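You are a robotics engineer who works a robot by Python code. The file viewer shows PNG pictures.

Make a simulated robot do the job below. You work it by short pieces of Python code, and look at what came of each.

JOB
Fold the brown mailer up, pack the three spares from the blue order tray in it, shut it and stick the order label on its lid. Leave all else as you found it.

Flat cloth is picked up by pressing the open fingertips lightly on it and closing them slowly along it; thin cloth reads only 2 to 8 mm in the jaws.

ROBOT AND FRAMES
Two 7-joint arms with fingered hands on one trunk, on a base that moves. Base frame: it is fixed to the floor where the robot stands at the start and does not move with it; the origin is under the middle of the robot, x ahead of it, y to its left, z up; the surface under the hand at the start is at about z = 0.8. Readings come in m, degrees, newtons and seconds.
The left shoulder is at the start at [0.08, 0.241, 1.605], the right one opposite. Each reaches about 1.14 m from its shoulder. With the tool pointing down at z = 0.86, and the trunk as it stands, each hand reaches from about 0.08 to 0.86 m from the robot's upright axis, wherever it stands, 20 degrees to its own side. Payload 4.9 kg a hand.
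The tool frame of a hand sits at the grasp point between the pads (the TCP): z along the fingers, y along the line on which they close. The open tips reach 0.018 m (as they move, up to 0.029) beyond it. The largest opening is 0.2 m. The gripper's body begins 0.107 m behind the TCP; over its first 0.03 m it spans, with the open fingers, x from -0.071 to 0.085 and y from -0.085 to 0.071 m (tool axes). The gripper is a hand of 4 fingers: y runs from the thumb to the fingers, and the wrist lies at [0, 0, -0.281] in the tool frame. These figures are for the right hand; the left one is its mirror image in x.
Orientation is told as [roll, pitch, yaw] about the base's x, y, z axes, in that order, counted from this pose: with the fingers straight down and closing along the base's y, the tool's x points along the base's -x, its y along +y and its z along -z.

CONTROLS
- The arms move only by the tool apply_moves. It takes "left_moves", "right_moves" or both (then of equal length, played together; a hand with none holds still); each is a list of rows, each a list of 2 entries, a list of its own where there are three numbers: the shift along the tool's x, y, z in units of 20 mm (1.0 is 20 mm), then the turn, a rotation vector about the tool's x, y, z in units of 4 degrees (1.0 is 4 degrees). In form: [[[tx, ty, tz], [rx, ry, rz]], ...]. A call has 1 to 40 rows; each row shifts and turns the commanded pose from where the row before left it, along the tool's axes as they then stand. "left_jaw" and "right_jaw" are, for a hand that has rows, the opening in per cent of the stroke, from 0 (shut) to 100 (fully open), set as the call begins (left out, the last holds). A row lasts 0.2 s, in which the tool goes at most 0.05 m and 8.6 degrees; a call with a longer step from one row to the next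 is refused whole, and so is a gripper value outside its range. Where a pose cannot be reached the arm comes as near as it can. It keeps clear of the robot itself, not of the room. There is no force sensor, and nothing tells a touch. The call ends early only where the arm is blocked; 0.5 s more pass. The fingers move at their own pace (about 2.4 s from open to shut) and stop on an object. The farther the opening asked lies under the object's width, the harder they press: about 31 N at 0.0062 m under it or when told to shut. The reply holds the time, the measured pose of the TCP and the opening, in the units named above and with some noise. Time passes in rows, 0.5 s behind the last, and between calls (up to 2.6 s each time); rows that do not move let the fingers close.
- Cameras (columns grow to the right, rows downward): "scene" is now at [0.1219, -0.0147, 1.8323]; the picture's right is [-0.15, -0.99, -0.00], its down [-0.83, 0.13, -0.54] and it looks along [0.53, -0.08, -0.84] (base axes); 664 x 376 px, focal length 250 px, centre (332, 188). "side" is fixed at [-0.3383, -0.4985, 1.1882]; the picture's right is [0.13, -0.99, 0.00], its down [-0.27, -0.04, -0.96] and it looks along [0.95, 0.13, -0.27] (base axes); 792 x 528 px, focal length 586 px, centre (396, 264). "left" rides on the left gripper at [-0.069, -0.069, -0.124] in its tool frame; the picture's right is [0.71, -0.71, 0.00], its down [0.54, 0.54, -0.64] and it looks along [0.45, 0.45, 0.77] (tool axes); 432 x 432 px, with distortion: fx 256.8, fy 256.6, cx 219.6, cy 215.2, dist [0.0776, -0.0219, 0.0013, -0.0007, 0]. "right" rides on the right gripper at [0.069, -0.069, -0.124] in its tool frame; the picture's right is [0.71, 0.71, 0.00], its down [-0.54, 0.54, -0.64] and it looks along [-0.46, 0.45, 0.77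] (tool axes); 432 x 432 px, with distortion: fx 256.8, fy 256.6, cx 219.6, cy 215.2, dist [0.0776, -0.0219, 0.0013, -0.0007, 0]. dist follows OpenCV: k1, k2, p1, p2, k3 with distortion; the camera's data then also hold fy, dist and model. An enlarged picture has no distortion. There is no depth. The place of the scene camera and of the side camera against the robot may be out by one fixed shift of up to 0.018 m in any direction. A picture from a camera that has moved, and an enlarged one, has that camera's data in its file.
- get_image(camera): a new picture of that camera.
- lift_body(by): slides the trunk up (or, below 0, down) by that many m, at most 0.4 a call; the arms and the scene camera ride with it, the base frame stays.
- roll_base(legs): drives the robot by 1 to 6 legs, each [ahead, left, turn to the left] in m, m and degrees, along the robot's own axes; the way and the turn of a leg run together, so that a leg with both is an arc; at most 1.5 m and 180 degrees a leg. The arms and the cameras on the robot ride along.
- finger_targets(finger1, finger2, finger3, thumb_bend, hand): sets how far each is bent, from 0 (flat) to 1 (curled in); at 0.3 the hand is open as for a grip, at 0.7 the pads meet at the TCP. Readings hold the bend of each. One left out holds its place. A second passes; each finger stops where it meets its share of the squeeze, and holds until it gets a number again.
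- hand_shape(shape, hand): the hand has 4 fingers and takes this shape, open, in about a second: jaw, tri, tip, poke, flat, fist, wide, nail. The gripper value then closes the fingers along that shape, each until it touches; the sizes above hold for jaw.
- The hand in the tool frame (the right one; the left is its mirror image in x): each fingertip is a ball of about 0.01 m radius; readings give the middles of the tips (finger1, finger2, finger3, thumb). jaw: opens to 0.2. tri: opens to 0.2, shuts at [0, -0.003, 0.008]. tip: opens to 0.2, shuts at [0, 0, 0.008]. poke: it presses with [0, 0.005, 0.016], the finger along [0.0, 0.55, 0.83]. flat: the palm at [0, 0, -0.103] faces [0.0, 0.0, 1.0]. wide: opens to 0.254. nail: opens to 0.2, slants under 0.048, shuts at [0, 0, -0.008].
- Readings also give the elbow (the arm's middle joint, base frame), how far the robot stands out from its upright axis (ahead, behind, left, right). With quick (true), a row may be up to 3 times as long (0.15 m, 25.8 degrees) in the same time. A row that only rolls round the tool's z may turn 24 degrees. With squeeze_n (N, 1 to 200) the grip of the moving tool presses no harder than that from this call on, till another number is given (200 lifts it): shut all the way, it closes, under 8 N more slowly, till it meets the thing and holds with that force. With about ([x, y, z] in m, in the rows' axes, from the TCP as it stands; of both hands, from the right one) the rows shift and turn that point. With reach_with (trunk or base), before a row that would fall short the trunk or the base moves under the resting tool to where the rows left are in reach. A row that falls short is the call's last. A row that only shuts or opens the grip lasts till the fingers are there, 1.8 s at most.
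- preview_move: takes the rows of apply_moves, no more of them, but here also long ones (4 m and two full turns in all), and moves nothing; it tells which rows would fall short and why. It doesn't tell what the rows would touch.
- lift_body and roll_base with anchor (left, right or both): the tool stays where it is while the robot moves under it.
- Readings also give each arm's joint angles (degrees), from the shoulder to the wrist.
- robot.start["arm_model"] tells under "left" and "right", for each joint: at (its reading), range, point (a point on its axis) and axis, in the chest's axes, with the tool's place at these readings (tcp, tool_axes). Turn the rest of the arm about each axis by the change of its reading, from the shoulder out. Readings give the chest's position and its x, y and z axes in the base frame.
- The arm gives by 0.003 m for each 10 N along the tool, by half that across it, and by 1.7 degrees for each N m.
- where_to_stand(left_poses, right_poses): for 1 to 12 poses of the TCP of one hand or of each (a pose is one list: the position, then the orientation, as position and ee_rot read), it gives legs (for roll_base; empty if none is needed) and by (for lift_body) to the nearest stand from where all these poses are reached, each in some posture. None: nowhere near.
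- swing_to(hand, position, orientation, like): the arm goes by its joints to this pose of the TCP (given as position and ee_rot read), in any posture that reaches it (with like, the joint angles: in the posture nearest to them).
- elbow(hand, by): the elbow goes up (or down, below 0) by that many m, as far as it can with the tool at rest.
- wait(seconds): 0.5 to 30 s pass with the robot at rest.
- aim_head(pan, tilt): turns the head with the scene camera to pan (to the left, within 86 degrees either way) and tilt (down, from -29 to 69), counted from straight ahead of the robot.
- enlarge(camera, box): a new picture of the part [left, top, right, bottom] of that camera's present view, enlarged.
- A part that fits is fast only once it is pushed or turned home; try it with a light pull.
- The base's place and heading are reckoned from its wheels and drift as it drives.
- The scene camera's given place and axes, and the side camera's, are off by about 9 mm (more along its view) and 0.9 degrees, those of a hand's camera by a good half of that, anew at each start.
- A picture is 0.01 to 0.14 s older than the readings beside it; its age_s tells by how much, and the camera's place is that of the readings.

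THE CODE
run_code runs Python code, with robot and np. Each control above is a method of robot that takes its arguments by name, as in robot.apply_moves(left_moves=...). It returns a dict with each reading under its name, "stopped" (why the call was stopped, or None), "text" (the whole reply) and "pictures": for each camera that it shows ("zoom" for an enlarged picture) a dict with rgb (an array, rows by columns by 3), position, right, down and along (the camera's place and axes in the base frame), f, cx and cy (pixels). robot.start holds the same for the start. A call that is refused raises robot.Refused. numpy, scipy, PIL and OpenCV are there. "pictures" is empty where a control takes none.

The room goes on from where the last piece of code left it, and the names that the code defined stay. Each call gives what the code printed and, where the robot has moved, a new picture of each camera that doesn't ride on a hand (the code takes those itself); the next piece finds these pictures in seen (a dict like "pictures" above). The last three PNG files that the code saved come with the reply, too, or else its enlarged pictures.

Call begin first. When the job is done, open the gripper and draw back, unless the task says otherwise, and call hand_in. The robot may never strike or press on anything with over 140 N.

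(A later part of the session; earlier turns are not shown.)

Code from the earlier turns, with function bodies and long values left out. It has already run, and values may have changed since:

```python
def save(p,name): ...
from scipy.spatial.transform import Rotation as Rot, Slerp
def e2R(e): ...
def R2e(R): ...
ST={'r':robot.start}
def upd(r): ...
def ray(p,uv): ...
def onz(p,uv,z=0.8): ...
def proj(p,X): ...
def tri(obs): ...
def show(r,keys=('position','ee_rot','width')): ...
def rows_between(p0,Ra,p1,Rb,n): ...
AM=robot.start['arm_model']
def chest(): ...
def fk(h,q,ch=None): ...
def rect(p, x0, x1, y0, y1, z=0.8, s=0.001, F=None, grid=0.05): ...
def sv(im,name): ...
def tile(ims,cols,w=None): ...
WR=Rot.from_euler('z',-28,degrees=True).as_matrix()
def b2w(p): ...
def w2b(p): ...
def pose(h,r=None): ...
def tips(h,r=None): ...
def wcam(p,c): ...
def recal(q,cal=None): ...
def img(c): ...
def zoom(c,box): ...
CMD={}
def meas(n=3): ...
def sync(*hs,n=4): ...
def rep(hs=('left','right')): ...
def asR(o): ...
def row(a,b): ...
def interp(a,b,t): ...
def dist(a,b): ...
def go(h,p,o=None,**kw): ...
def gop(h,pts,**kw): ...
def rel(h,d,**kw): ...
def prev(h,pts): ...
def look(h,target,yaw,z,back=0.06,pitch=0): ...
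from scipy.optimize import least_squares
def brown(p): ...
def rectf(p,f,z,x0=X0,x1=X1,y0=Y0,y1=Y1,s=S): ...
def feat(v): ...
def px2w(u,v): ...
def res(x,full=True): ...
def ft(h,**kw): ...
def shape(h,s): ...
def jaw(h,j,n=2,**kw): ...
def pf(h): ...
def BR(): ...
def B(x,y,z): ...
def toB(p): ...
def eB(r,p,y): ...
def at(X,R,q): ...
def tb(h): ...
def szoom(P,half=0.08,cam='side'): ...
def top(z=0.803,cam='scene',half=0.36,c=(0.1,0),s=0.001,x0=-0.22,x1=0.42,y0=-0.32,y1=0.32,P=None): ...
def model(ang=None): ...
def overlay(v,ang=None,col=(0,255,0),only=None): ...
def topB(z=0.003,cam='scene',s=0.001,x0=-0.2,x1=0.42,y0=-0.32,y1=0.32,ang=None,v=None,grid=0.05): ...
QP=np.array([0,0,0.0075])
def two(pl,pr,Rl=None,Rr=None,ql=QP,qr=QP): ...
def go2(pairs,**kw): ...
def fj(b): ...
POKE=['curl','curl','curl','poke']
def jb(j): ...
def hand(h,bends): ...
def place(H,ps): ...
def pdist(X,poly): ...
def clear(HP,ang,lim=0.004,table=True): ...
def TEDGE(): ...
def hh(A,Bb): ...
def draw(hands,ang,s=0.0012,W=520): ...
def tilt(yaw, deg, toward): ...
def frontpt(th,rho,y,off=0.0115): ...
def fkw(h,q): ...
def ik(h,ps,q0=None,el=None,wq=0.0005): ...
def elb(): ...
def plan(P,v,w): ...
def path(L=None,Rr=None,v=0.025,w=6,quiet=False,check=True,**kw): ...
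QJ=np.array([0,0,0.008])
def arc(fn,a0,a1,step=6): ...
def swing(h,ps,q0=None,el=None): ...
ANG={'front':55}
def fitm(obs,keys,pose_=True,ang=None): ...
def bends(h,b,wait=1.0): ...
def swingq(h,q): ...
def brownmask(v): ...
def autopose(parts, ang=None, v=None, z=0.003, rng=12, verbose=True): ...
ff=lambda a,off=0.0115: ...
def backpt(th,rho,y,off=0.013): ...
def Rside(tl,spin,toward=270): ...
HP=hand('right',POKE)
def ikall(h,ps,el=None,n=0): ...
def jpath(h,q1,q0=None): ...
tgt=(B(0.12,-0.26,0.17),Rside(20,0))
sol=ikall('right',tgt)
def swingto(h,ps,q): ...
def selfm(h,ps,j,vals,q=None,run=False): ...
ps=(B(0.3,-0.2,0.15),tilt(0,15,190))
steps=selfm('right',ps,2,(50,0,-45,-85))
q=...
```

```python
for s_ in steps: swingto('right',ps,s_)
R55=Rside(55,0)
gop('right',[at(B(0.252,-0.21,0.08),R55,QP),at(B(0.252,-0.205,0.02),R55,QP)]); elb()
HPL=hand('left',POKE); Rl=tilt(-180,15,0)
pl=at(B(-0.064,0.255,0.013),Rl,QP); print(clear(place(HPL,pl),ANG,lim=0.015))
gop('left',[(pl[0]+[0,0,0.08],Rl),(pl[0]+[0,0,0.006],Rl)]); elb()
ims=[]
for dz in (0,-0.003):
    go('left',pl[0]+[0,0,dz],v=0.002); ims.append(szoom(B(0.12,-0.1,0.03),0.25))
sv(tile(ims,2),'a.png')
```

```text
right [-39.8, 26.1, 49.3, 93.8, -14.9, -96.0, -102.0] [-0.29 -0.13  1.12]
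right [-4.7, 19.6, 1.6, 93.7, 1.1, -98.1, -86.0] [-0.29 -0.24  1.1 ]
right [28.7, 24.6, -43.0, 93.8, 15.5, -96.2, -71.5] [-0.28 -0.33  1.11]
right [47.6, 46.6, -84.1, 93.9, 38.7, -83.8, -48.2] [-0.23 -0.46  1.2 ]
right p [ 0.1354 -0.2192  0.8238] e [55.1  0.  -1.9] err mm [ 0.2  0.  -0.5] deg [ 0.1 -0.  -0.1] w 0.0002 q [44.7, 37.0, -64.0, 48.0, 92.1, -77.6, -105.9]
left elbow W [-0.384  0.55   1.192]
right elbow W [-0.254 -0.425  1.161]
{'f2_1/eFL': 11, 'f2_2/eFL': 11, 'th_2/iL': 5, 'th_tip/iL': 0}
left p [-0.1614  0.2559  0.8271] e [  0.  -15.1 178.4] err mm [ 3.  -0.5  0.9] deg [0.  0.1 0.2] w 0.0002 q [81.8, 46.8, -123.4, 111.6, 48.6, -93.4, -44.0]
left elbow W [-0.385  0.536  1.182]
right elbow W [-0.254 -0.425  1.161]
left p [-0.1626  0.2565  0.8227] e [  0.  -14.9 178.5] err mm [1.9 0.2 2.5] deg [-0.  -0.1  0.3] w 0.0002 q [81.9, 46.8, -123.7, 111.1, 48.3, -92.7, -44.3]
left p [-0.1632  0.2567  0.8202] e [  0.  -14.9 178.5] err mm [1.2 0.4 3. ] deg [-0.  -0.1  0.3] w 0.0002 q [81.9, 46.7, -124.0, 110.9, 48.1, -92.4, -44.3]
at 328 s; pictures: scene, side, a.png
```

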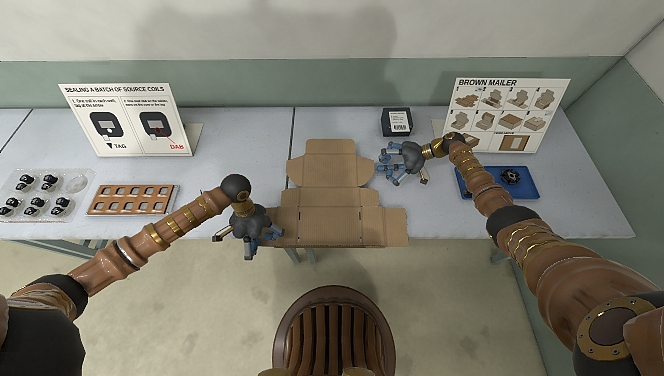

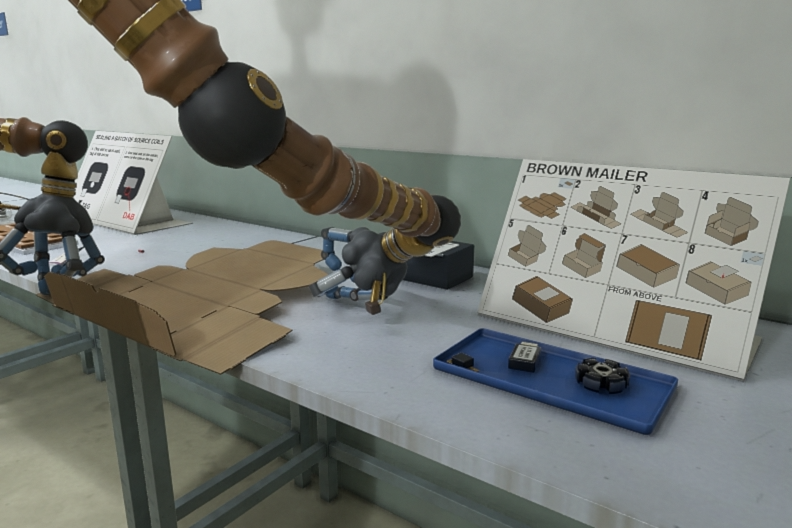

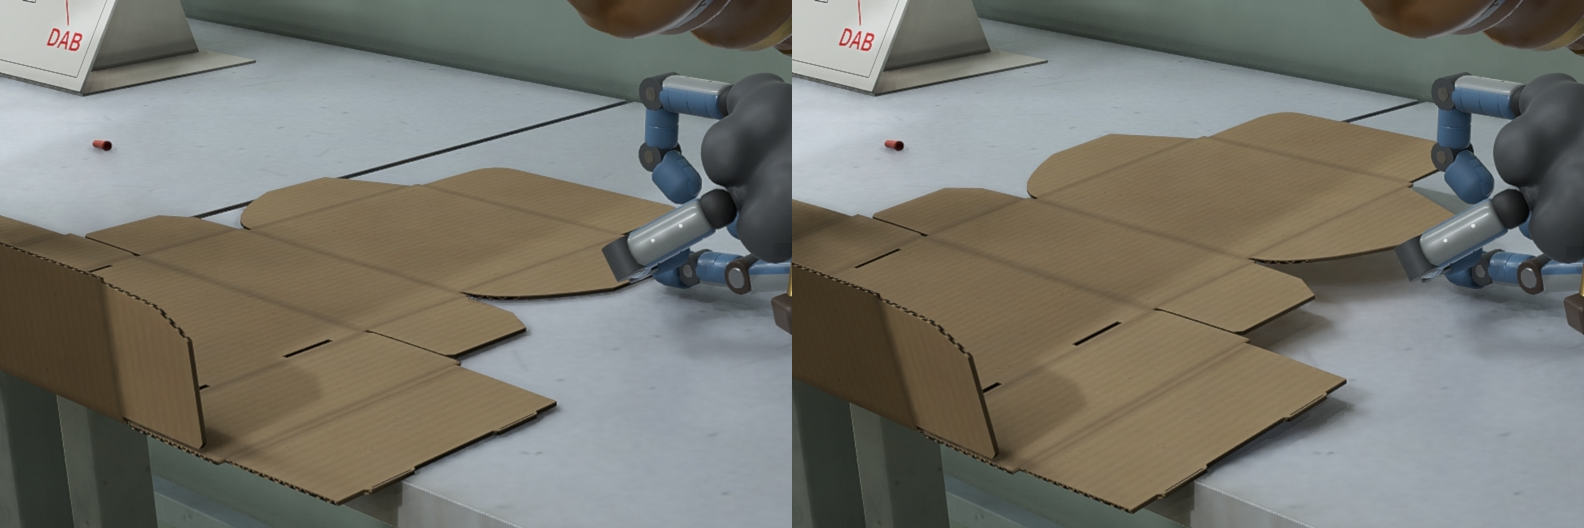

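```python
go('left',pl[0]+[0,0,-0.005],v=0.002)
gop('right',[at(B(0.25,-0.2,0.016),R55,QP),at(B(0.25,-0.163,0.016),R55,QP)],v=0.008)
ims=[szoom(B(0.15,-0.15,0.03),0.2)]
go('left',pl[0]+[0,0,0.01],v=0.003)
gop('left',[(pl[0]+[0.02,0,0.1],Rl),(B(0.0,0.2,0.14),eB(0,0,-180))])
ims.append(szoom(B(0.15,-0.15,0.03),0.2))
bl=[0.6,0.42,0.6,0.42]; HL=hand('left',bl); pl=at(B(0.0,0.0,0.013),eB(0,0,-180),QJ)
for th in (60,75,85,90): print(th,clear(place(HL,pl),{'front':88,'back':th,'lid':15},lim=0.01),hh(place(HL,pl),place(HP,at(backpt(th,0.178,-0.166),Rside(70,0),QP))))
bends('left',bl)
sv(tile(ims,2),'a.png')
```

```text
left p [-0.1643  0.2562  0.8167] e [  0.  -15.  178.5] err mm [ 0.1 -0.2  1.5] deg [-0.  -0.   0.3] w 0.0002 q [81.9, 46.6, -124.1, 110.5, 48.0, -92.1, -44.5]
right p [ 0.1339 -0.1791  0.8197] e [55.   0.  -1.8] err mm [-0.7 -2.  -0.6] deg [-0.  0. -0.] w 0.0002 q [43.8, 35.4, -66.0, 51.1, 91.8, -74.4, -102.9]
left p [-0.1646  0.2574  0.8299] e [  0.1 -14.9 178.4] err mm [-0.2  1.  -0.3] deg [-0.1 -0.1  0.2] w 0.0002 q [82.2, 47.3, -123.8, 112.2, 48.6, -93.1, -43.9]
left p [-0.1054  0.2037  0.9402] e [  0.2   0.1 178.5] err mm [-1.3  4.2  0.2] deg [-0.2 -0.1  0.3] w 0.0002 q [75.4, 50.3, -116.4, 127.2, 43.8, -96.2, -31.7]
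60 {'f1_2/floor': 5, 'f1_tip/floor': 0, 'f2_2/floor': 6, 'f2_tip/floor': 0, 'f3_2/floor': 5, 'f3_tip/floor': 0, 'th_2/floor': 6, 'th_tip/floor': 0, 'f1_0/front': -4, 'f1_1/front': -7, 'f1_2/table': 8, 'f1_tip/table': 3, 'f2_2/table': 9, 'f2_tip/table': 3, 'f3_2/table': 8, 'f3_tip/table': 3, 'th_2/table': 9, 'th_tip/table': 3} (156, 'palm', 'f1_1')
75 {'f1_2/floor': 5, 'f1_tip/floor': 0, 'f2_2/floor': 6, 'f2_tip/floor': 0, 'f3_2/floor': 5, 'f3_tip/floor': 0, 'th_2/floor': 6, 'th_tip/floor': 0, 'f1_0/front': -4, 'f1_1/front': -7, 'f3_1/back': 8, 'f1_2/table': 8, 'f1_tip/table': 3, 'f2_2/table': 9, 'f2_tip/table': 3, 'f3_2/table': 8, 'f3_tip/table': 3, 'th_2/table': 9, 'th_tip/table': 3} (133, 'palm', 'f1_2')
85 {'f1_2/floor': 5, 'f1_tip/floor': 0, 'f2_2/floor': 6, 'f2_tip/floor': 0, 'f3_2/floor': 5, 'f3_tip/floor': 0, 'th_2/floor': 6, 'th_tip/floor': 0, 'f1_0/front': -4, 'f1_1/front': -7, 'f3_0/back': 0, 'f3_1/back': -3, 'f3_0/lid': 1, 'f3_1/lid': 5, 'palm/lid': -7, 'wrist/tuck': -6, 'f1_2/table': 8, 'f1_tip/table': 3, 'f2_2/table': 9, 'f2_tip/table': 3, 'f3_2/table': 8, 'f3_tip/table': 3, 'th_2/table': 9, 'th_tip/table': 3} (123, 'palm', 'f1_2')
90 {'f1_2/floor': 5, 'f1_tip/floor': 0, 'f2_2/floor': 6, 'f2_tip/floor': 0, 'f3_2/floor': 5, 'f3_tip/floor': 0, 'th_2/floor': 6, 'th_tip/floor': 0, 'f1_0/front': -4, 'f1_1/front': -7, 'f3_0/back': -7, 'f3_1/back': -9, 'f3_0/lid': -8, 'f3_1/lid': 2, 'palm/lid': -22, 'wrist/lid': 0, 'wrist/tuck': -33, 'f1_2/table': 8, 'f1_tip/table': 3, 'f2_2/table': 9, 'f2_tip/table': 3, 'f3_2/table': 8, 'f3_tip/table': 3, 'th_2/table': 9, 'th_tip/table': 3} (113, 'palm', 'th_tip')
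fingers [0.75, 0.56, 0.75, 0.42] [[-0.0153, 0.0005, -0.0158], [0.0003, 0.0531, -0.0068], [0.0145, 0.0001, -0.016], [-0.0005, -0.0795, 0.0084]] 0.0697
at 336 s; pictures: scene, side, a.png
```

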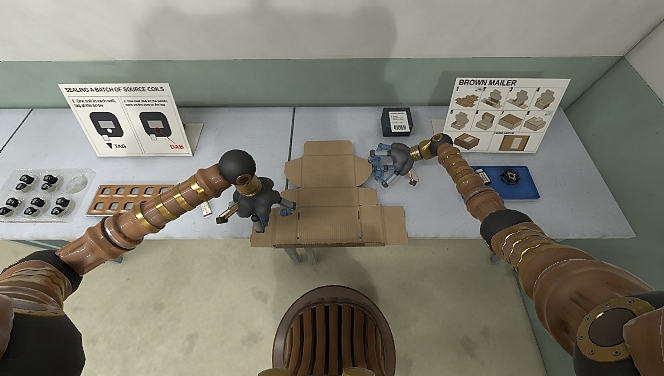

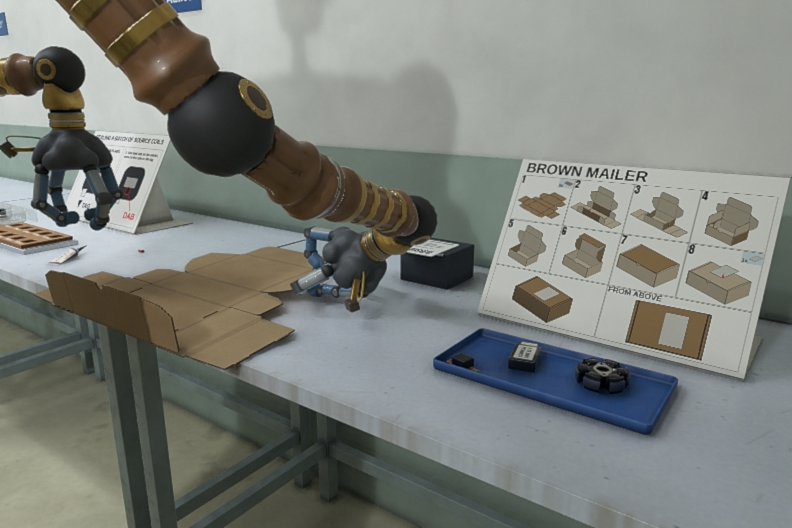

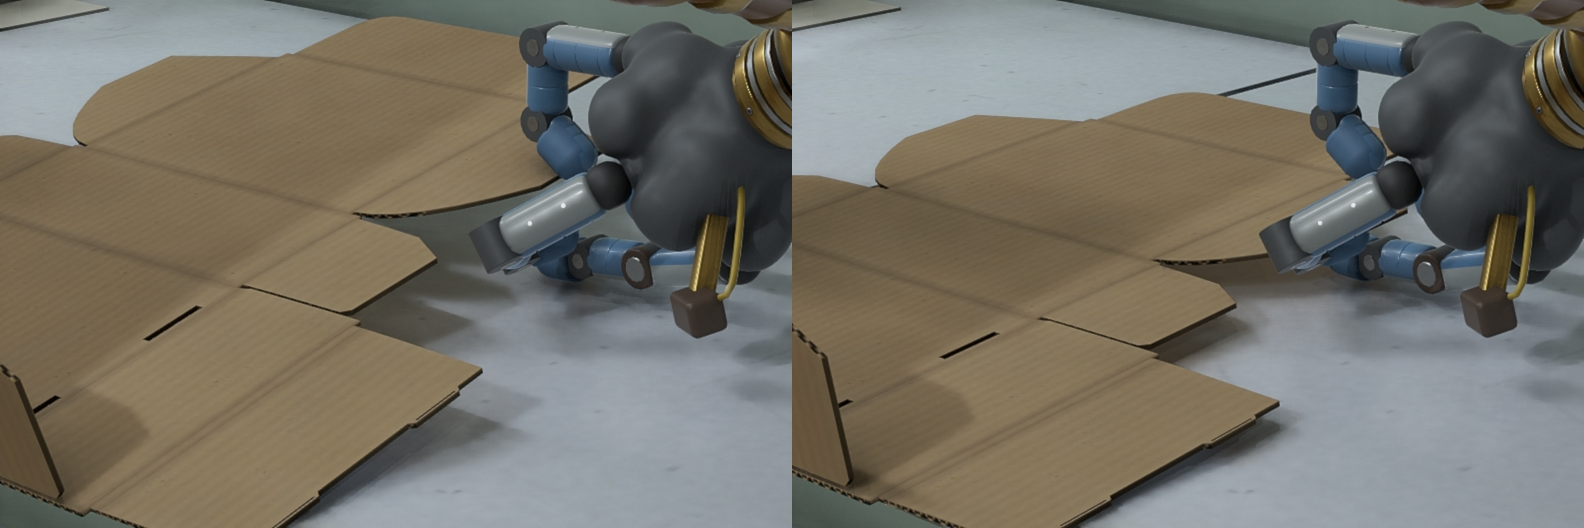

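```python
shape('left','jaw'); jaw('left',48,10); pf('left')
HL=hand('left',[jb(48)]*4); Rl=eB(0,0,-135); pl=at(B(0.006,-0.01,0.013),Rl,QJ)
for th in (60,75,85): print(th,clear(place(HL,pl),{'front':88,'back':th,'lid':15},lim=0.01,table=False),hh(place(HL,pl),place(HP,at(backpt(th,0.178,-0.166),Rside(70,0),QP))))
gop('left',[(pl[0]+[0,0,0.11],Rl),(pl[0]+[0,0,0.02],Rl)]); go('left',pl[0]+[0,0,-0.009],v=0.003); tb('left')
fb=lambda a,off=0.013: at(backpt(a,0.175,-0.163,off),Rside(float(np.interp(a,[8,45],[55,68])),0),QP)
gop('right',arc(fb,9,40,4),v=0.008)
ims=[overlay(szoom(B(0.15,-0.1,0.08),0.25),{'back':40},only=['back','lid','tuck','fR','sR'])]
sv(tile(ims,1),'a.png')
```

```text
jaw [0.51, 0.51, 0.51, 0.5] [[-0.0579, -0.0011, 0.0075], [0.0003, 0.0566, 0.0075], [0.0574, 0.0003, 0.0078], [0.0003, -0.0583, 0.0085]] 0.0967
60 {'f1_2/floor': 6, 'f1_tip/floor': 0, 'f2_2/floor': 6, 'f2_tip/floor': 0, 'f3_2/floor': 6, 'f3_tip/floor': 0, 'th_2/floor': 6, 'th_tip/floor': 0} (137, 'palm', 'f1_2')
75 {'f1_2/floor': 6, 'f1_tip/floor': 0, 'f2_2/floor': 6, 'f2_tip/floor': 0, 'f3_2/floor': 6, 'f3_tip/floor': 0, 'th_2/floor': 6, 'th_tip/floor': 0} (119, 'palm', 'th_tip')
85 {'f1_2/floor': 6, 'f1_tip/floor': 0, 'f2_2/floor': 6, 'f2_tip/floor': 0, 'f3_2/floor': 6, 'f3_tip/floor': 0, 'th_2/floor': 6, 'th_tip/floor': 0, 'f2_0/back': 6, 'f2_1/back': 3, 'f3_0/back': 6, 'f3_1/back': 3, 'f2_0/lid': 7, 'f2_1/lid': 6, 'f3_0/lid': 7, 'f3_1/lid': 6, 'palm/lid': -2, 'wrist/tuck': -12} (103, 'palm', 'th_tip')
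left p [-0.104  -0.0064  0.8431] e [   0.     0.  -136.5] err mm [0.5 4.3 2.1] deg [0.  0.  0.3] w 0.0968 q [45.3, 34.6, -108.6, 107.4, 32.5, -94.0, 24.0]
left p [-0.1033 -0.0089  0.8191] e [  -0.5    0.  -136.7] err mm [1.2 1.7 7.1] deg [0.4 0.3 0.1] w 0.0907 q [44.6, 33.7, -109.0, 103.9, 31.7, -91.7, 23.1]
left tips B mm [[-25.9, -40.8, 14.4], [39.7, -39.7, 13.6], [39.5, 25.0, 14.7], [-30.5, 29.8, 13.3]] [0.56, 0.57, 0.56, 0.51]
right p [ 0.1032 -0.1785  0.909 ] e [66.1  0.1 -1.7] err mm [-0.7 -1.6  0.4] deg [-0.1  0.1  0.1] w 0.0002 q [54.6, 30.8, -65.6, 65.3, 95.0, -83.1, -97.6]
at 351 s; pictures: scene, side, a.png
```

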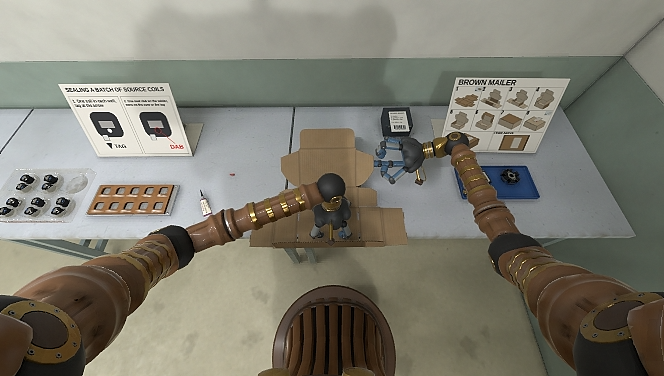

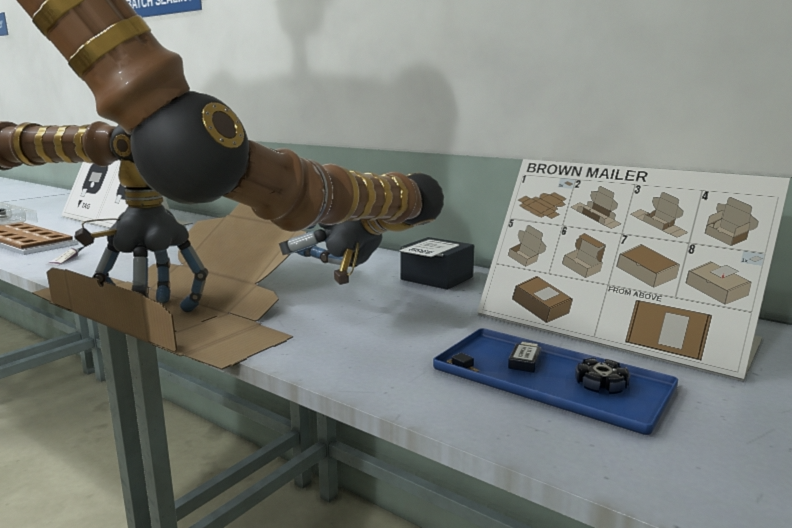

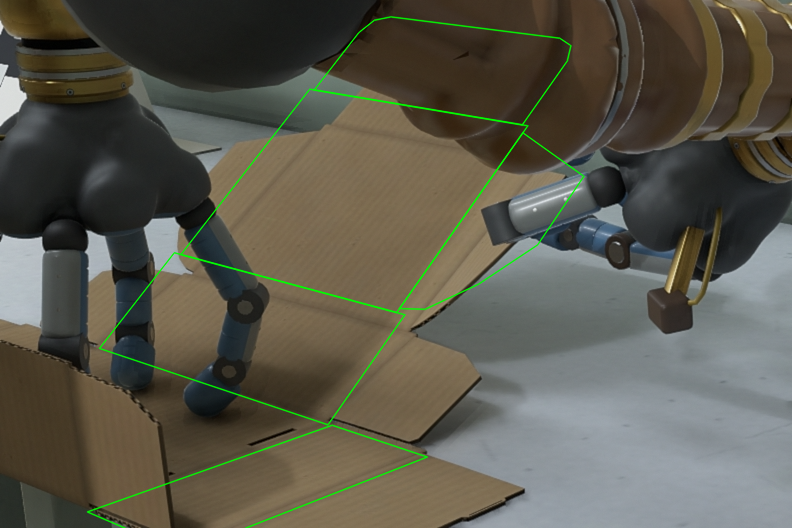

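```python
v1=szoom(B(0.15,-0.1,0.08),0.25); v2=szoom(B(0.15,0,0.06),0.36,'scene')
ANG.update(front=88,back=27,lid=10,fR=15)
fitm([(v1,'back',3,(413,331)),(v1,'eBR',2,(480,378)),(v1,'eBR',1,(418,442)),(v1,'lid',2,(330,126)),(v1,'fL',4,(240,142)),(v1,'iR',2,(524,491)),(v1,'fR',4,(562,175))],['back','lid','fR'],pose_=False)
sv(overlay(v1,ANG),'a.png'); sv(overlay(v2,ANG),'b.png')
```

```text
{'o': array([-0.1102, -0.0005]), 'yaw': np.float64(-1.7508905777420276)} {'front': 88, 'back': 27.4, 'lid': 6.8, 'fR': 29.8} res px [ 6.  3.  1.  0. -5.  8.  4. -4.  7. -4.  2.  5.  7. -8.]
at 351 s; pictures: a.png, b.png
```

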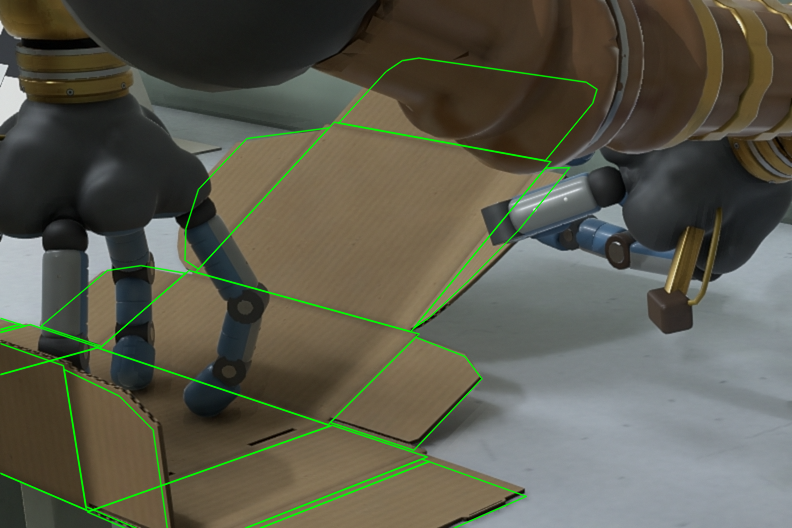

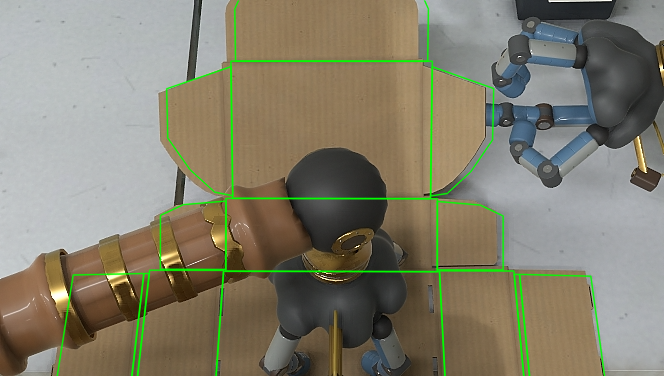

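```python
Rr_=CMD['right'][1]
go('right',*at(backpt(41,0.175,-0.153),Rr_,QP),v=0.004)
go('right',*at(backpt(52,0.175,-0.148),Rr_,QP),v=0.005)
v2=szoom(B(0.15,0,0.06),0.36,'scene'); ims=[v2]
gop('right',[at(backpt(40,0.175,-0.155),Rr_,QP),at(backpt(25,0.175,-0.163),Rside(62,0),QP),at(backpt(12,0.175,-0.165),Rside(57,0),QP),at(backpt(12,0.175,-0.22),Rside(57,0),QP)],v=0.008)
gop('right',[at(B(0.15,-0.3,0.12),Rside(40,0),QP)]); elb()
v1=szoom(B(0.15,-0.05,0.05),0.27); v2=szoom(B(0.15,0,0.06),0.36,'scene')
ANG.update(back=22,lid=0,fR=15)
sv(overlay(v1,ANG),'a.png'); sv(tile([overlay(v2,ANG),ims[0]],2),'b.png')
```

```text
right p [ 0.1015 -0.1695  0.9106] e [66.2  0.1 -1.8] err mm [-1.  -2.6 -0.4] deg [-0.   0.1 -0. ] w 0.0002 q [54.6, 30.1, -65.7, 66.5, 94.4, -82.7, -96.7]
right p [ 0.0796 -0.1623  0.9349] e [66.1  0.1 -1.9] err mm [-0.4 -1.1 -1. ] deg [-0.1  0.1 -0.1] w 0.0002 q [61.1, 27.1, -68.6, 75.5, 91.4, -84.5, -91.5]
right p [ 0.1339 -0.2339  0.8302] e [57.1  0.2 -1.8] err mm [ 0.2  0.4 -0.6] deg [ 0.1  0.2 -0. ] w 0.0002 q [44.4, 37.8, -62.7, 45.1, 94.3, -79.8, -108.5]
right p [ 0.03   -0.3101  0.9241] e [39.9  0.1 -2.2] err mm [-0.4 -0.4 -1.6] deg [-0.1  0.1 -0.4] w 0.0002 q [78.9, 33.3, -80.7, 90.7, 72.5, -91.3, -82.7]
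left elbow W [-0.267  0.373  1.126]
right elbow W [-0.394 -0.484  1.135]
at 361 s; pictures: scene, side, a.png, b.png
```

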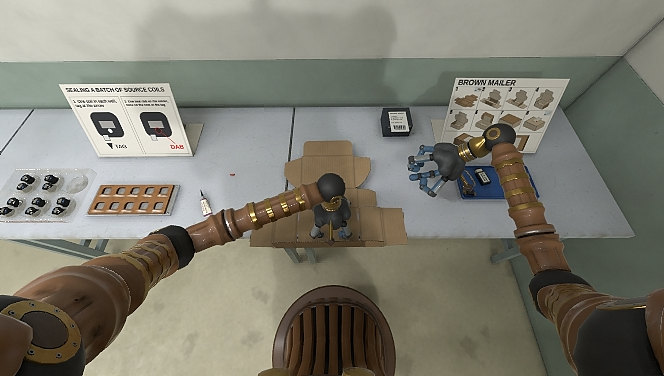

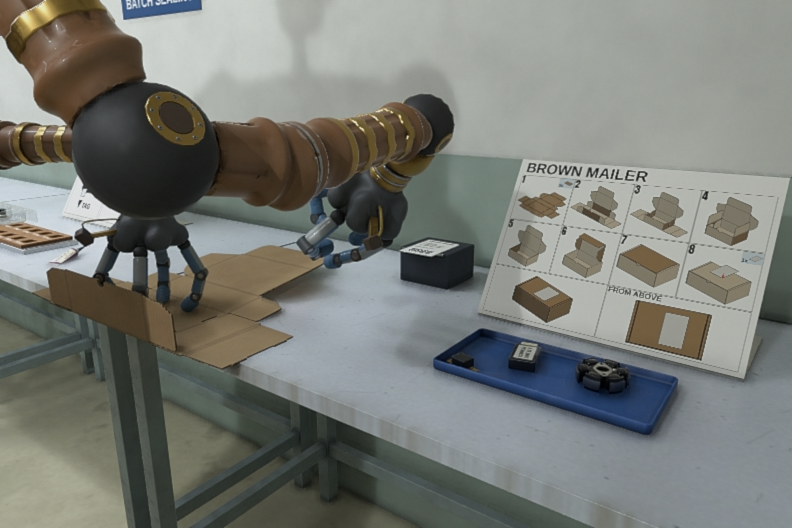

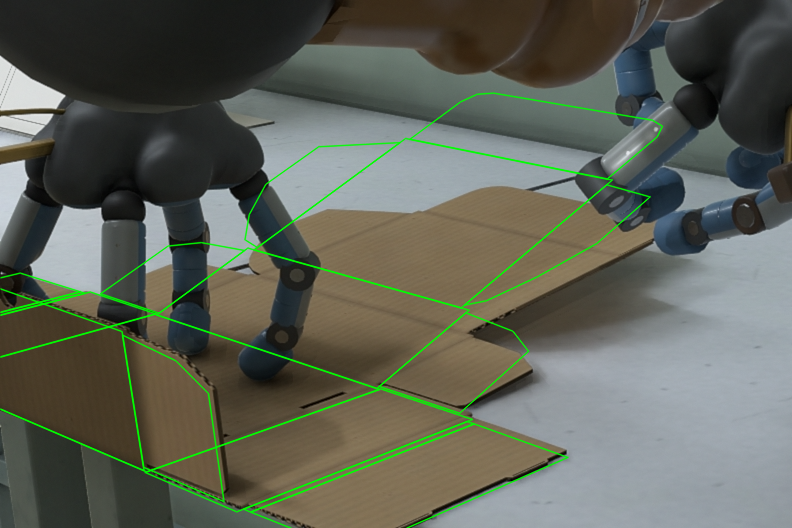

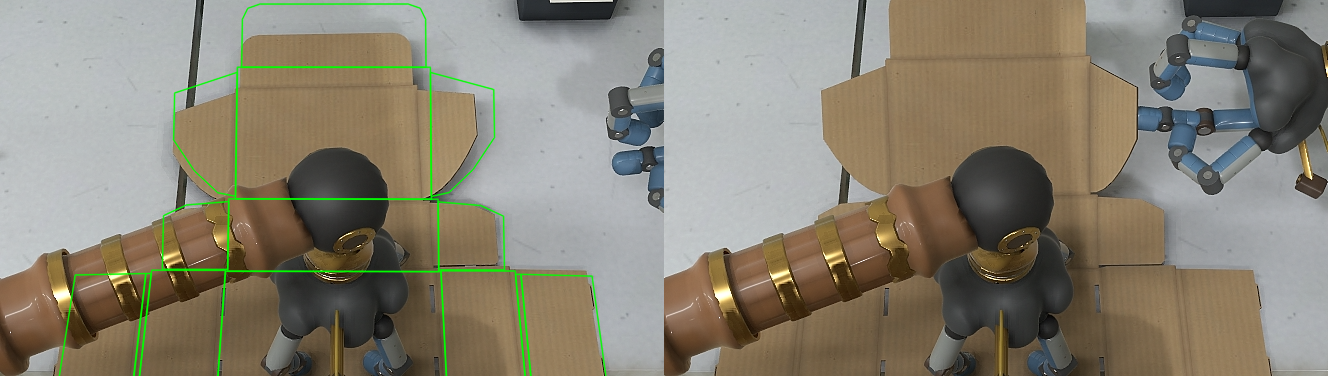

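```python
autopose({'iR':[1,2,3],'iL':[1,2,3]})
ANG.update(back=7,lid=0,fR=25)
fitm([(v2,'lid',2,(237,85)),(v2,'lid',3,(417,84)),(v2,'fR',4,(475,94)),(v2,'fL',4,(176,112)),(v1,'eBR',2,(532,369)),(v1,'lid',2,(424,212)),(v1,'fL',4,(328,210)),(v1,'back',3,(472,335))],['back','lid','fR'],pose_=False)
sv(overlay(v1,ANG),'a.png')
def lidpt(ang,s,y,off=0.013,panel='tuck'):
    # point off the outer face of lid/tuck; s measured along the flat blank
    b=np.radians(ang.get('back',0)); l=b+np.radians(ang.get('lid',0)); t=l+np.radians(ang.get('tuck',0))
    p=np.array([0.077,0.003]); u=lambda a:np.array([np.cos(a),np.sin(a)])
    if s<=0.158: p=p+(s-0.077)*u(b); a=b
    elif s<=0.309: p=p+0.081*u(b)+(s-0.158)*u(l); a=l
    else: p=p+0.081*u(b)+0.151*u(l)+(s-0.309)*u(t); a=t
    p=p+off*np.array([np.sin(a),-np.cos(a)]); return B(p[0],y,p[1])
for th,tl,sp,tw in [(7,50,0,270),(7,55,0,270),(7,55,0,285),(20,60,0,270),(20,60,0,285),(40,70,0,270),(40,70,0,285),(60,75,0,270),(60,75,0,285),(75,80,0,285)]:
    an={**ANG,'back':th,'lid':min(12,th/3),'fR':25}
    pr=at(lidpt(an,0.335,-0.092),Rside(tl,sp,tw),QP); q,e,E=ik('right',pr,el=np.array([-0.3,-0.55,1.25]))
    print(th,tl,sp,tw,clear(place(HP,pr),an),q.round(0),np.round(e,3),toB(pr[0]).round(3))
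```

```text
{'o': array([-0.1037,  0.0044]), 'yaw': np.float64(-2.179832834535131)} 21 rms mm 0.39
{'o': array([-0.1037,  0.0044]), 'yaw': np.float64(-2.179832834535131)} {'front': 88, 'back': 7.7, 'lid': -3.4, 'fR': 30.2} res px [ 5. -2.  5.  0.  3. -3.  5. -8.  3. -1.  8.  1. 16. -1.  7. -2.]
7 50 0 270 {'th_2/tuck': -5, 'th_tip/tuck': 0, 'f1_1/fR': 4, 'f1_2/fR': 1} [  19.   49.  -67.   26.  108.  -66. -107.] [0.    0.002] [ 0.334 -0.098  0.034]
7 55 0 270 {'th_2/tuck': -3, 'th_tip/tuck': 0, 'f1_1/fR': 0, 'f1_2/fR': -2, 'f1_tip/fR': 3} [  11.   50.  -49.   11.  102.  -72. -117.] [0.003 0.54 ] [ 0.334 -0.098  0.033]
7 55 0 285 {'th_2/tuck': -3, 'th_tip/tuck': 0, 'f1_0/fR': -3, 'f1_1/fR': -8, 'f1_2/fR': -9} [  10.   53.  -52.   11.   99.  -78. -122.] [0.03  5.226] [ 0.336 -0.098  0.033]
20 60 0 270 {'th_2/tuck': -2, 'th_tip/tuck': 0} [  32.   48.  -75.   44.  115.  -68. -102.] [0.    0.001] [ 0.317 -0.098  0.102]
20 60 0 285 {'th_2/tuck': -1, 'th_tip/tuck': 0, 'f1_1/fR': 3, 'f1_2/fR': 2} [  11.   55.  -50.   11.  101.  -87. -121.] [0.01  1.753] [ 0.319 -0.098  0.102]
40 70 0 270 {'th_2/tuck': 0, 'th_tip/tuck': 1} [ 50.  47. -86.  68. 121. -65. -95.] [0. 0.] [ 0.258 -0.099  0.189]
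40 70 0 285 {'th_2/tuck': 1, 'th_tip/tuck': 1} [  35.   49.  -75.   49.  121.  -84. -105.] [0.    0.001] [ 0.26  -0.099  0.189]
60 75 0 270 {'th_2/tuck': 0, 'th_tip/tuck': 1} [ 65.  47. -97.  86. 125. -60. -91.] [0. 0.] [ 0.185 -0.099  0.239]
60 75 0 285 {'th_2/tuck': 2, 'th_tip/tuck': 1} [ 52.  48. -87.  72. 125. -79. -97.] [0. 0.] [ 0.186 -0.099  0.239]
75 80 0 285 {'th_2/tuck': 2, 'th_tip/tuck': 1} [ 63.  47. -97.  84. 130. -75. -97.] [0. 0.] [ 0.122 -0.099  0.259]
at 361 s; pictures: a.png
```

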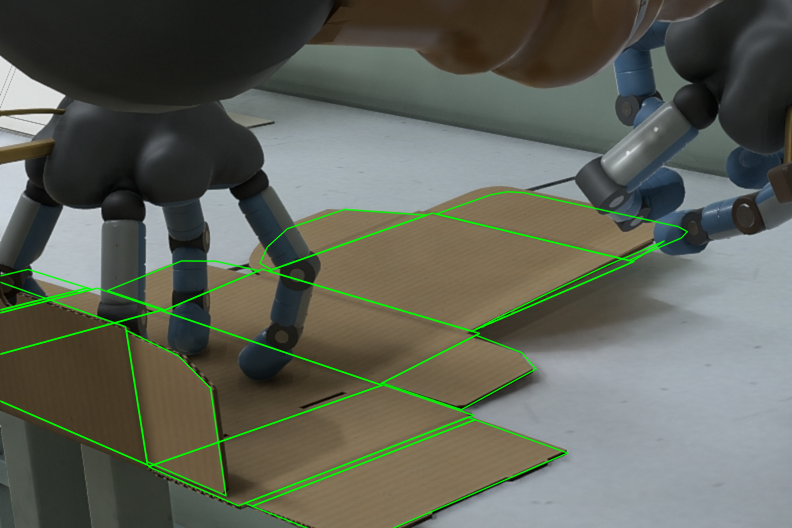

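```python
fitm([(v2,'lid',2,(237,85)),(v2,'lid',3,(417,84)),(v2,'fR',4,(475,94)),(v2,'fL',4,(176,112)),(v2,'iR',2,(591,270)),(v2,'eBR',1,(497,265)),(v2,'eBL',2,(158,216)),(v1,'eBR',2,(532,369)),(v1,'lid',2,(424,212)),(v1,'fL',4,(328,210)),(v1,'back',3,(472,335)),(v1,'iR',2,(566,451))],['back','lid','fR'])
sv(tile([overlay(v1,ANG),overlay(v2,ANG)],2),'a.png')
vd=szoom(np.array([0.36,-0.3,0.87]),0.12,'scene'); sv(rect(vd,0.22,0.48,-0.42,-0.18,z=0.87,s=0.0005),'b.png')
for th,tl,sp,tw in [(7,52,0,255),(7,52,20,255),(7,52,-20,255),(7,52,0,240),(7,45,0,255),(20,60,0,255),(40,70,0,265),(60,75,0,275)]:
    an={**ANG,'back':th,'lid':min(12,th/3)-3,'fR':28}
    pr=at(lidpt(an,0.345,-0.093),Rside(tl,sp,tw),QP); q,e,E=ik('right',pr,el=np.array([-0.3,-0.55,1.25]))
    S_=place(HP,pr)[0]; Wp=np.array([B(*s[:3]) for s in S_]); dd=np.linalg.norm(np.maximum(0,np.maximum([0.27,-0.37,0.7]-Wp,Wp-[0.44,-0.23,0.88])),axis=1)-S_[:,3]
    print(th,tl,sp,tw,clear(place(HP,pr),an),q.round(0),np.round(e,3),round(dd.min(),3))
```

```text
{'o': array([-0.1079,  0.0047]), 'yaw': np.float64(-1.0669997951591847)} {'front': 88, 'back': 6.9, 'lid': -1.9, 'fR': 26.1} res px [-1.  2.  0.  1.  0. -0.  0. -2. -6.  1.  1.  1.  2.  2. -0.  0. -4.  0.  4. -1.  2. -1.  1.  0.]
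7 52 0 255 {'th_2/tuck': -4, 'th_tip/tuck': 0, 'f1_2/fR': 2} [ 31.  45. -79.  44. 110. -50. -92.] [0.    0.001] 0.011
7 52 20 255 {'th_2/tuck': -5, 'th_tip/tuck': 0} [ 31.  45. -80.  44. 111. -50. -72.] [0.    0.001] 0.002
7 52 -20 255 {'f1_1/lid': -1, 'f1_2/lid': -5, 'th_2/tuck': -4, 'th_tip/tuck': 0, 'f1_0/fR': -12, 'f1_1/fR': -12, 'f1_2/fR': -12, 'f1_tip/fR': -2} [  31.   45.  -79.   44.  110.  -50. -112.] [0.    0.001] 0.014
7 52 0 240 {'th_1/tuck': 3, 'th_2/tuck': -5, 'th_tip/tuck': 0, 'palm/fR': 4, 'cam/fR': 0} [ 42.  44. -92.  60. 102. -32. -70.] [0. 0.] 0.026
7 45 0 255 {'th_2/tuck': -6, 'th_tip/tuck': 0} [ 32.  47. -82.  49. 100. -49. -80.] [0. 0.] 0.02
20 60 0 255 {'th_2/tuck': -3, 'th_tip/tuck': 0} [ 43.  45. -85.  59. 114. -50. -89.] [0. 0.] 0.059
40 70 0 265 {'th_2/tuck': -1, 'th_tip/tuck': 1} [ 51.  46. -88.  70. 121. -61. -93.] [0. 0.] 0.135
60 75 0 275 {'th_2/tuck': 1, 'th_tip/tuck': 1} [ 58.  47. -91.  80. 125. -69. -93.] [0. 0.] 0.201
at 361 s; pictures: a.png, b.png
```

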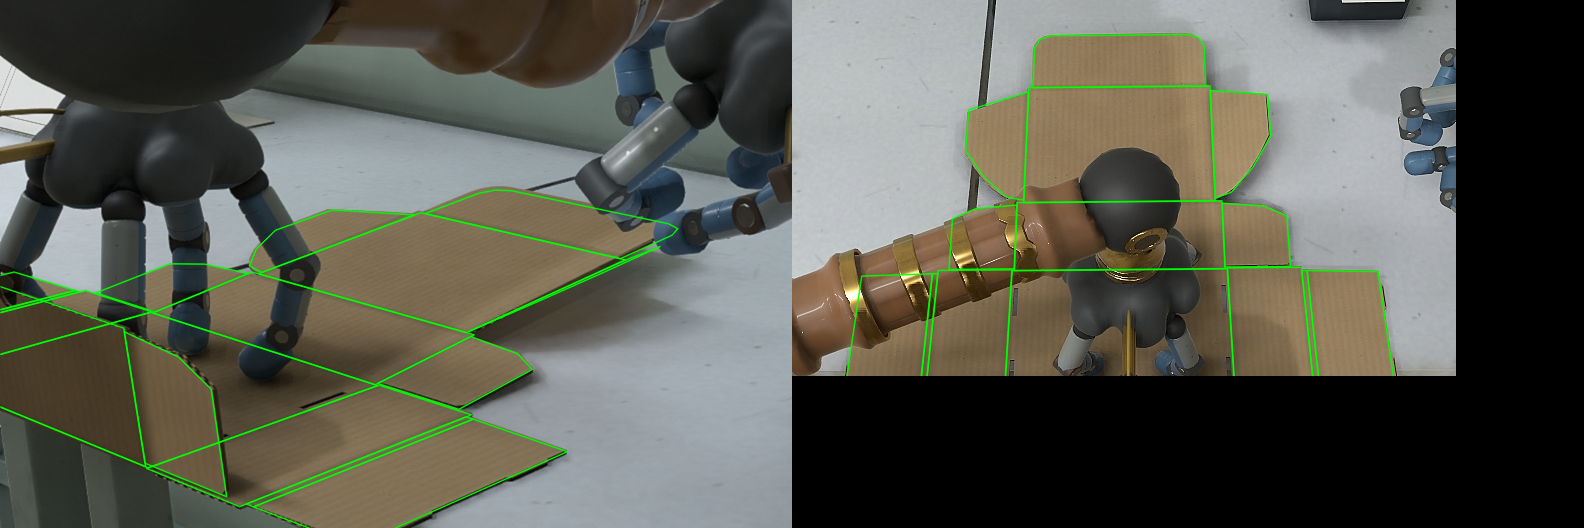

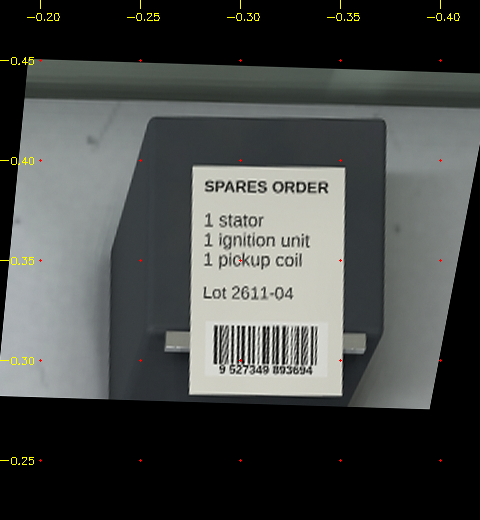

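```python
def chk(h,H,pts,ang,lim=0.004,other=None,v=0.01,w=5,table=True):
    seq=plan({h:pts},v,w)[h]; out={}; m=(999,)
    for ps in seq:
        HP_=place(H,ps)
        for k,d in clear(HP_,ang,lim,table).items(): out[k]=min(out.get(k,99),d)
        if other is not None: m=min(m,hh(HP_,other))
    print('chk',out,m if other is not None else '')
Rt=Rside(52,0,252)
pts=[at(B(0.30,-0.17,0.13),Rt,QP),at(B(0.345,-0.125,0.1),Rt,QP),at(B(0.345,-0.122,0.014),Rt,QP),at(B(0.345,-0.094,0.014),Rt,QP)]
chk('right',HP,pts,ANG)
gop('right',pts[:2]); gop('right',pts[2:],v=0.008)
def fb(a,off=0.013):
    an={'back':a,'lid':float(np.interp(a,[7,25,70],[-2,10,16]))}
    return at(lidpt(an,0.343,-0.093,off),Rside(float(np.interp(a,[7,20,40,60],[52,60,70,75])),0,float(np.interp(a,[7,20,40,60],[252,255,265,275]))),QP)
gop('right',arc(fb,7,40,2.5),v=0.015)
v1=szoom(B(0.15,-0.05,0.1),0.27); v2=szoom(B(0.17,0,0.1),0.36,'scene'); ANG.update(back=40,lid=12)
sv(tile([overlay(v1,ANG),overlay(v2,ANG)],2),'a.png')
```

```text
chk {'f1_1/fR': -7, 'f1_2/fR': -11, 'f1_tip/fR': 1, 'f1_2/lid': 1, 'th_2/tuck': -2, 'th_tip/tuck': 2} 
right p [ 0.2327 -0.1302  0.9034] e [ 51.9   0.1 -19.1] err mm [-0.1  2.1 -1.2] deg [-0.1  0.1 -0. ] w 0.0002 q [41.3, 36.4, -64.1, 65.1, 82.0, -61.4, -74.0]
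right p [ 0.2341 -0.1043  0.8183] e [ 51.9  -0.2 -19.3] err mm [ 0.7 -3.  -0.3] deg [-0.2 -0.2 -0.2] w 0.0002 q [30.6, 36.3, -59.8, 48.1, 88.5, -54.8, -86.9]
right p [ 0.1543 -0.1025  0.9961] e [69.9  0.  -6.5] err mm [ 1.5 -2.2  0.7] deg [-0.1  0.  -0.4] w 0.0002 q [48.0, 30.7, -61.6, 74.2, 95.8, -75.7, -84.9]
at 372 s; pictures: scene, side, a.png
```

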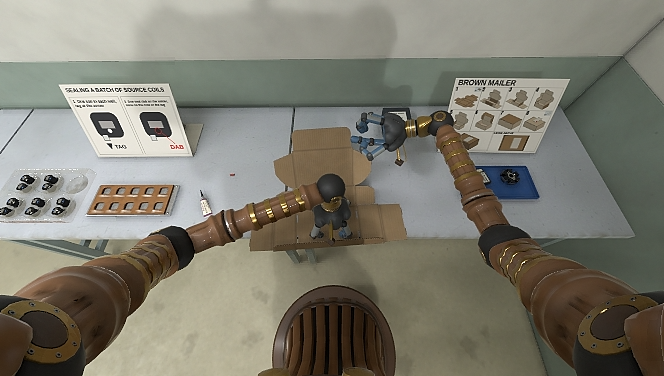

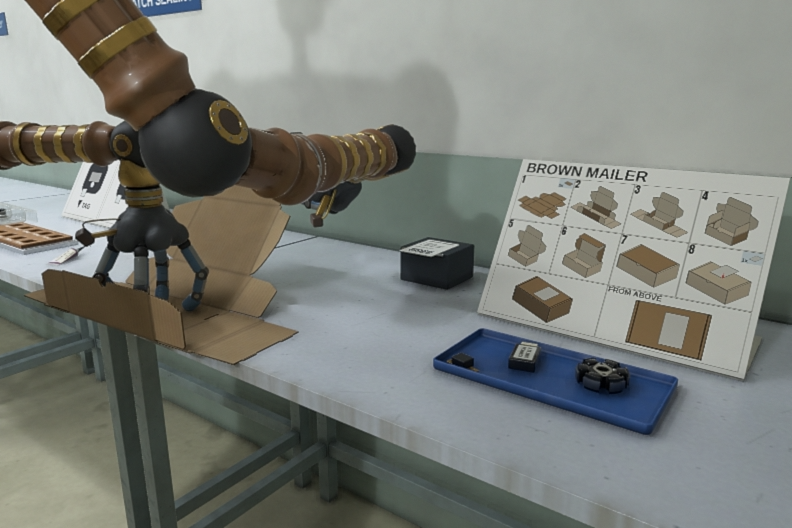

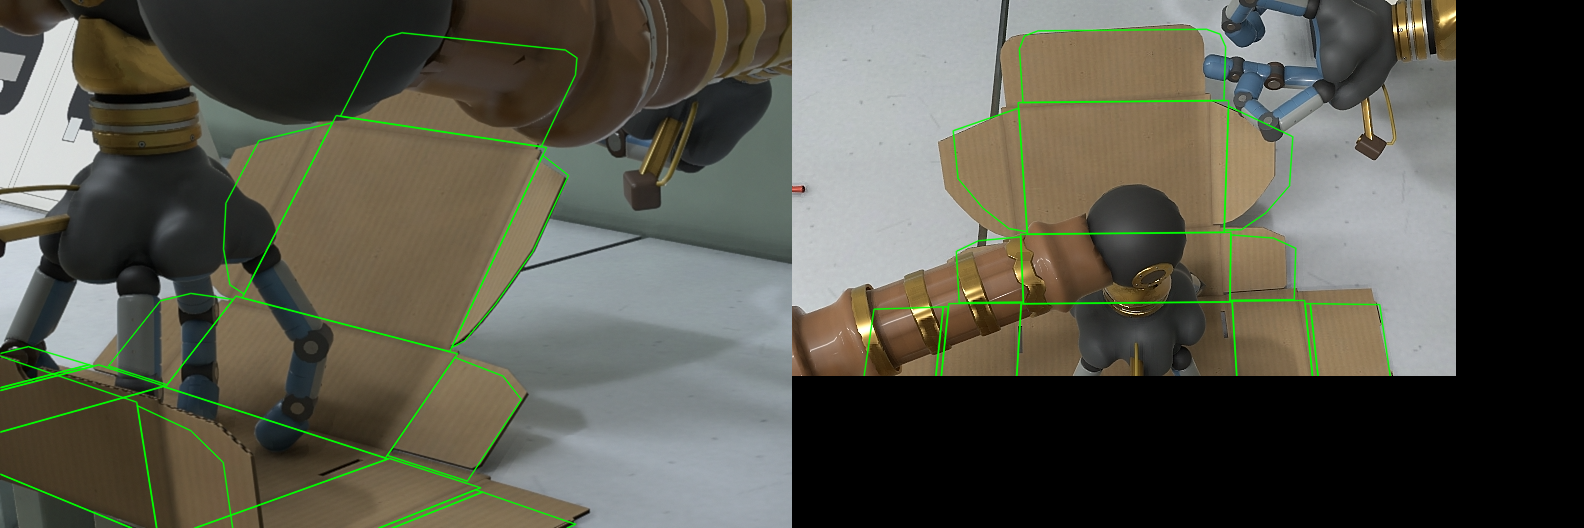

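```python
gop('right',arc(fb,40,9,2.5),v=0.015)
gop('right',[at(B(0.35,-0.1,0.02),Rt,QP)],v=0.008)
v1=szoom(B(0.15,-0.05,0.05),0.27); v2=szoom(B(0.15,0,0.06),0.36,'scene'); ANG.update(back=12,lid=0)
save(v1,'a.png'); save(v2,'b.png'); tb('left')
```

```text
right p [ 0.2312 -0.0986  0.8335] e [ 53.4   0.3 -18.6] err mm [ 0.8  1.8 -0.6] deg [0.3 0.2 0. ] w 0.0002 q [32.3, 35.3, -59.6, 51.5, 87.8, -56.6, -85.7]
right p [ 0.2371 -0.1071  0.8238] e [ 52.   -0.1 -18.8] err mm [-1.1  0.3 -0.8] deg [-0.  -0.1  0.3] w 0.0002 q [30.8, 36.4, -59.0, 48.5, 88.0, -55.9, -86.8]
left tips B mm [[-30.1, -49.8, 15.1], [43.7, -48.7, 15.1], [41.8, 25.4, 15.2], [-33.6, 25.0, 14.2]] [0.54, 0.53, 0.53, 0.51]
at 377 s; pictures: scene, side, a.png, b.png
```

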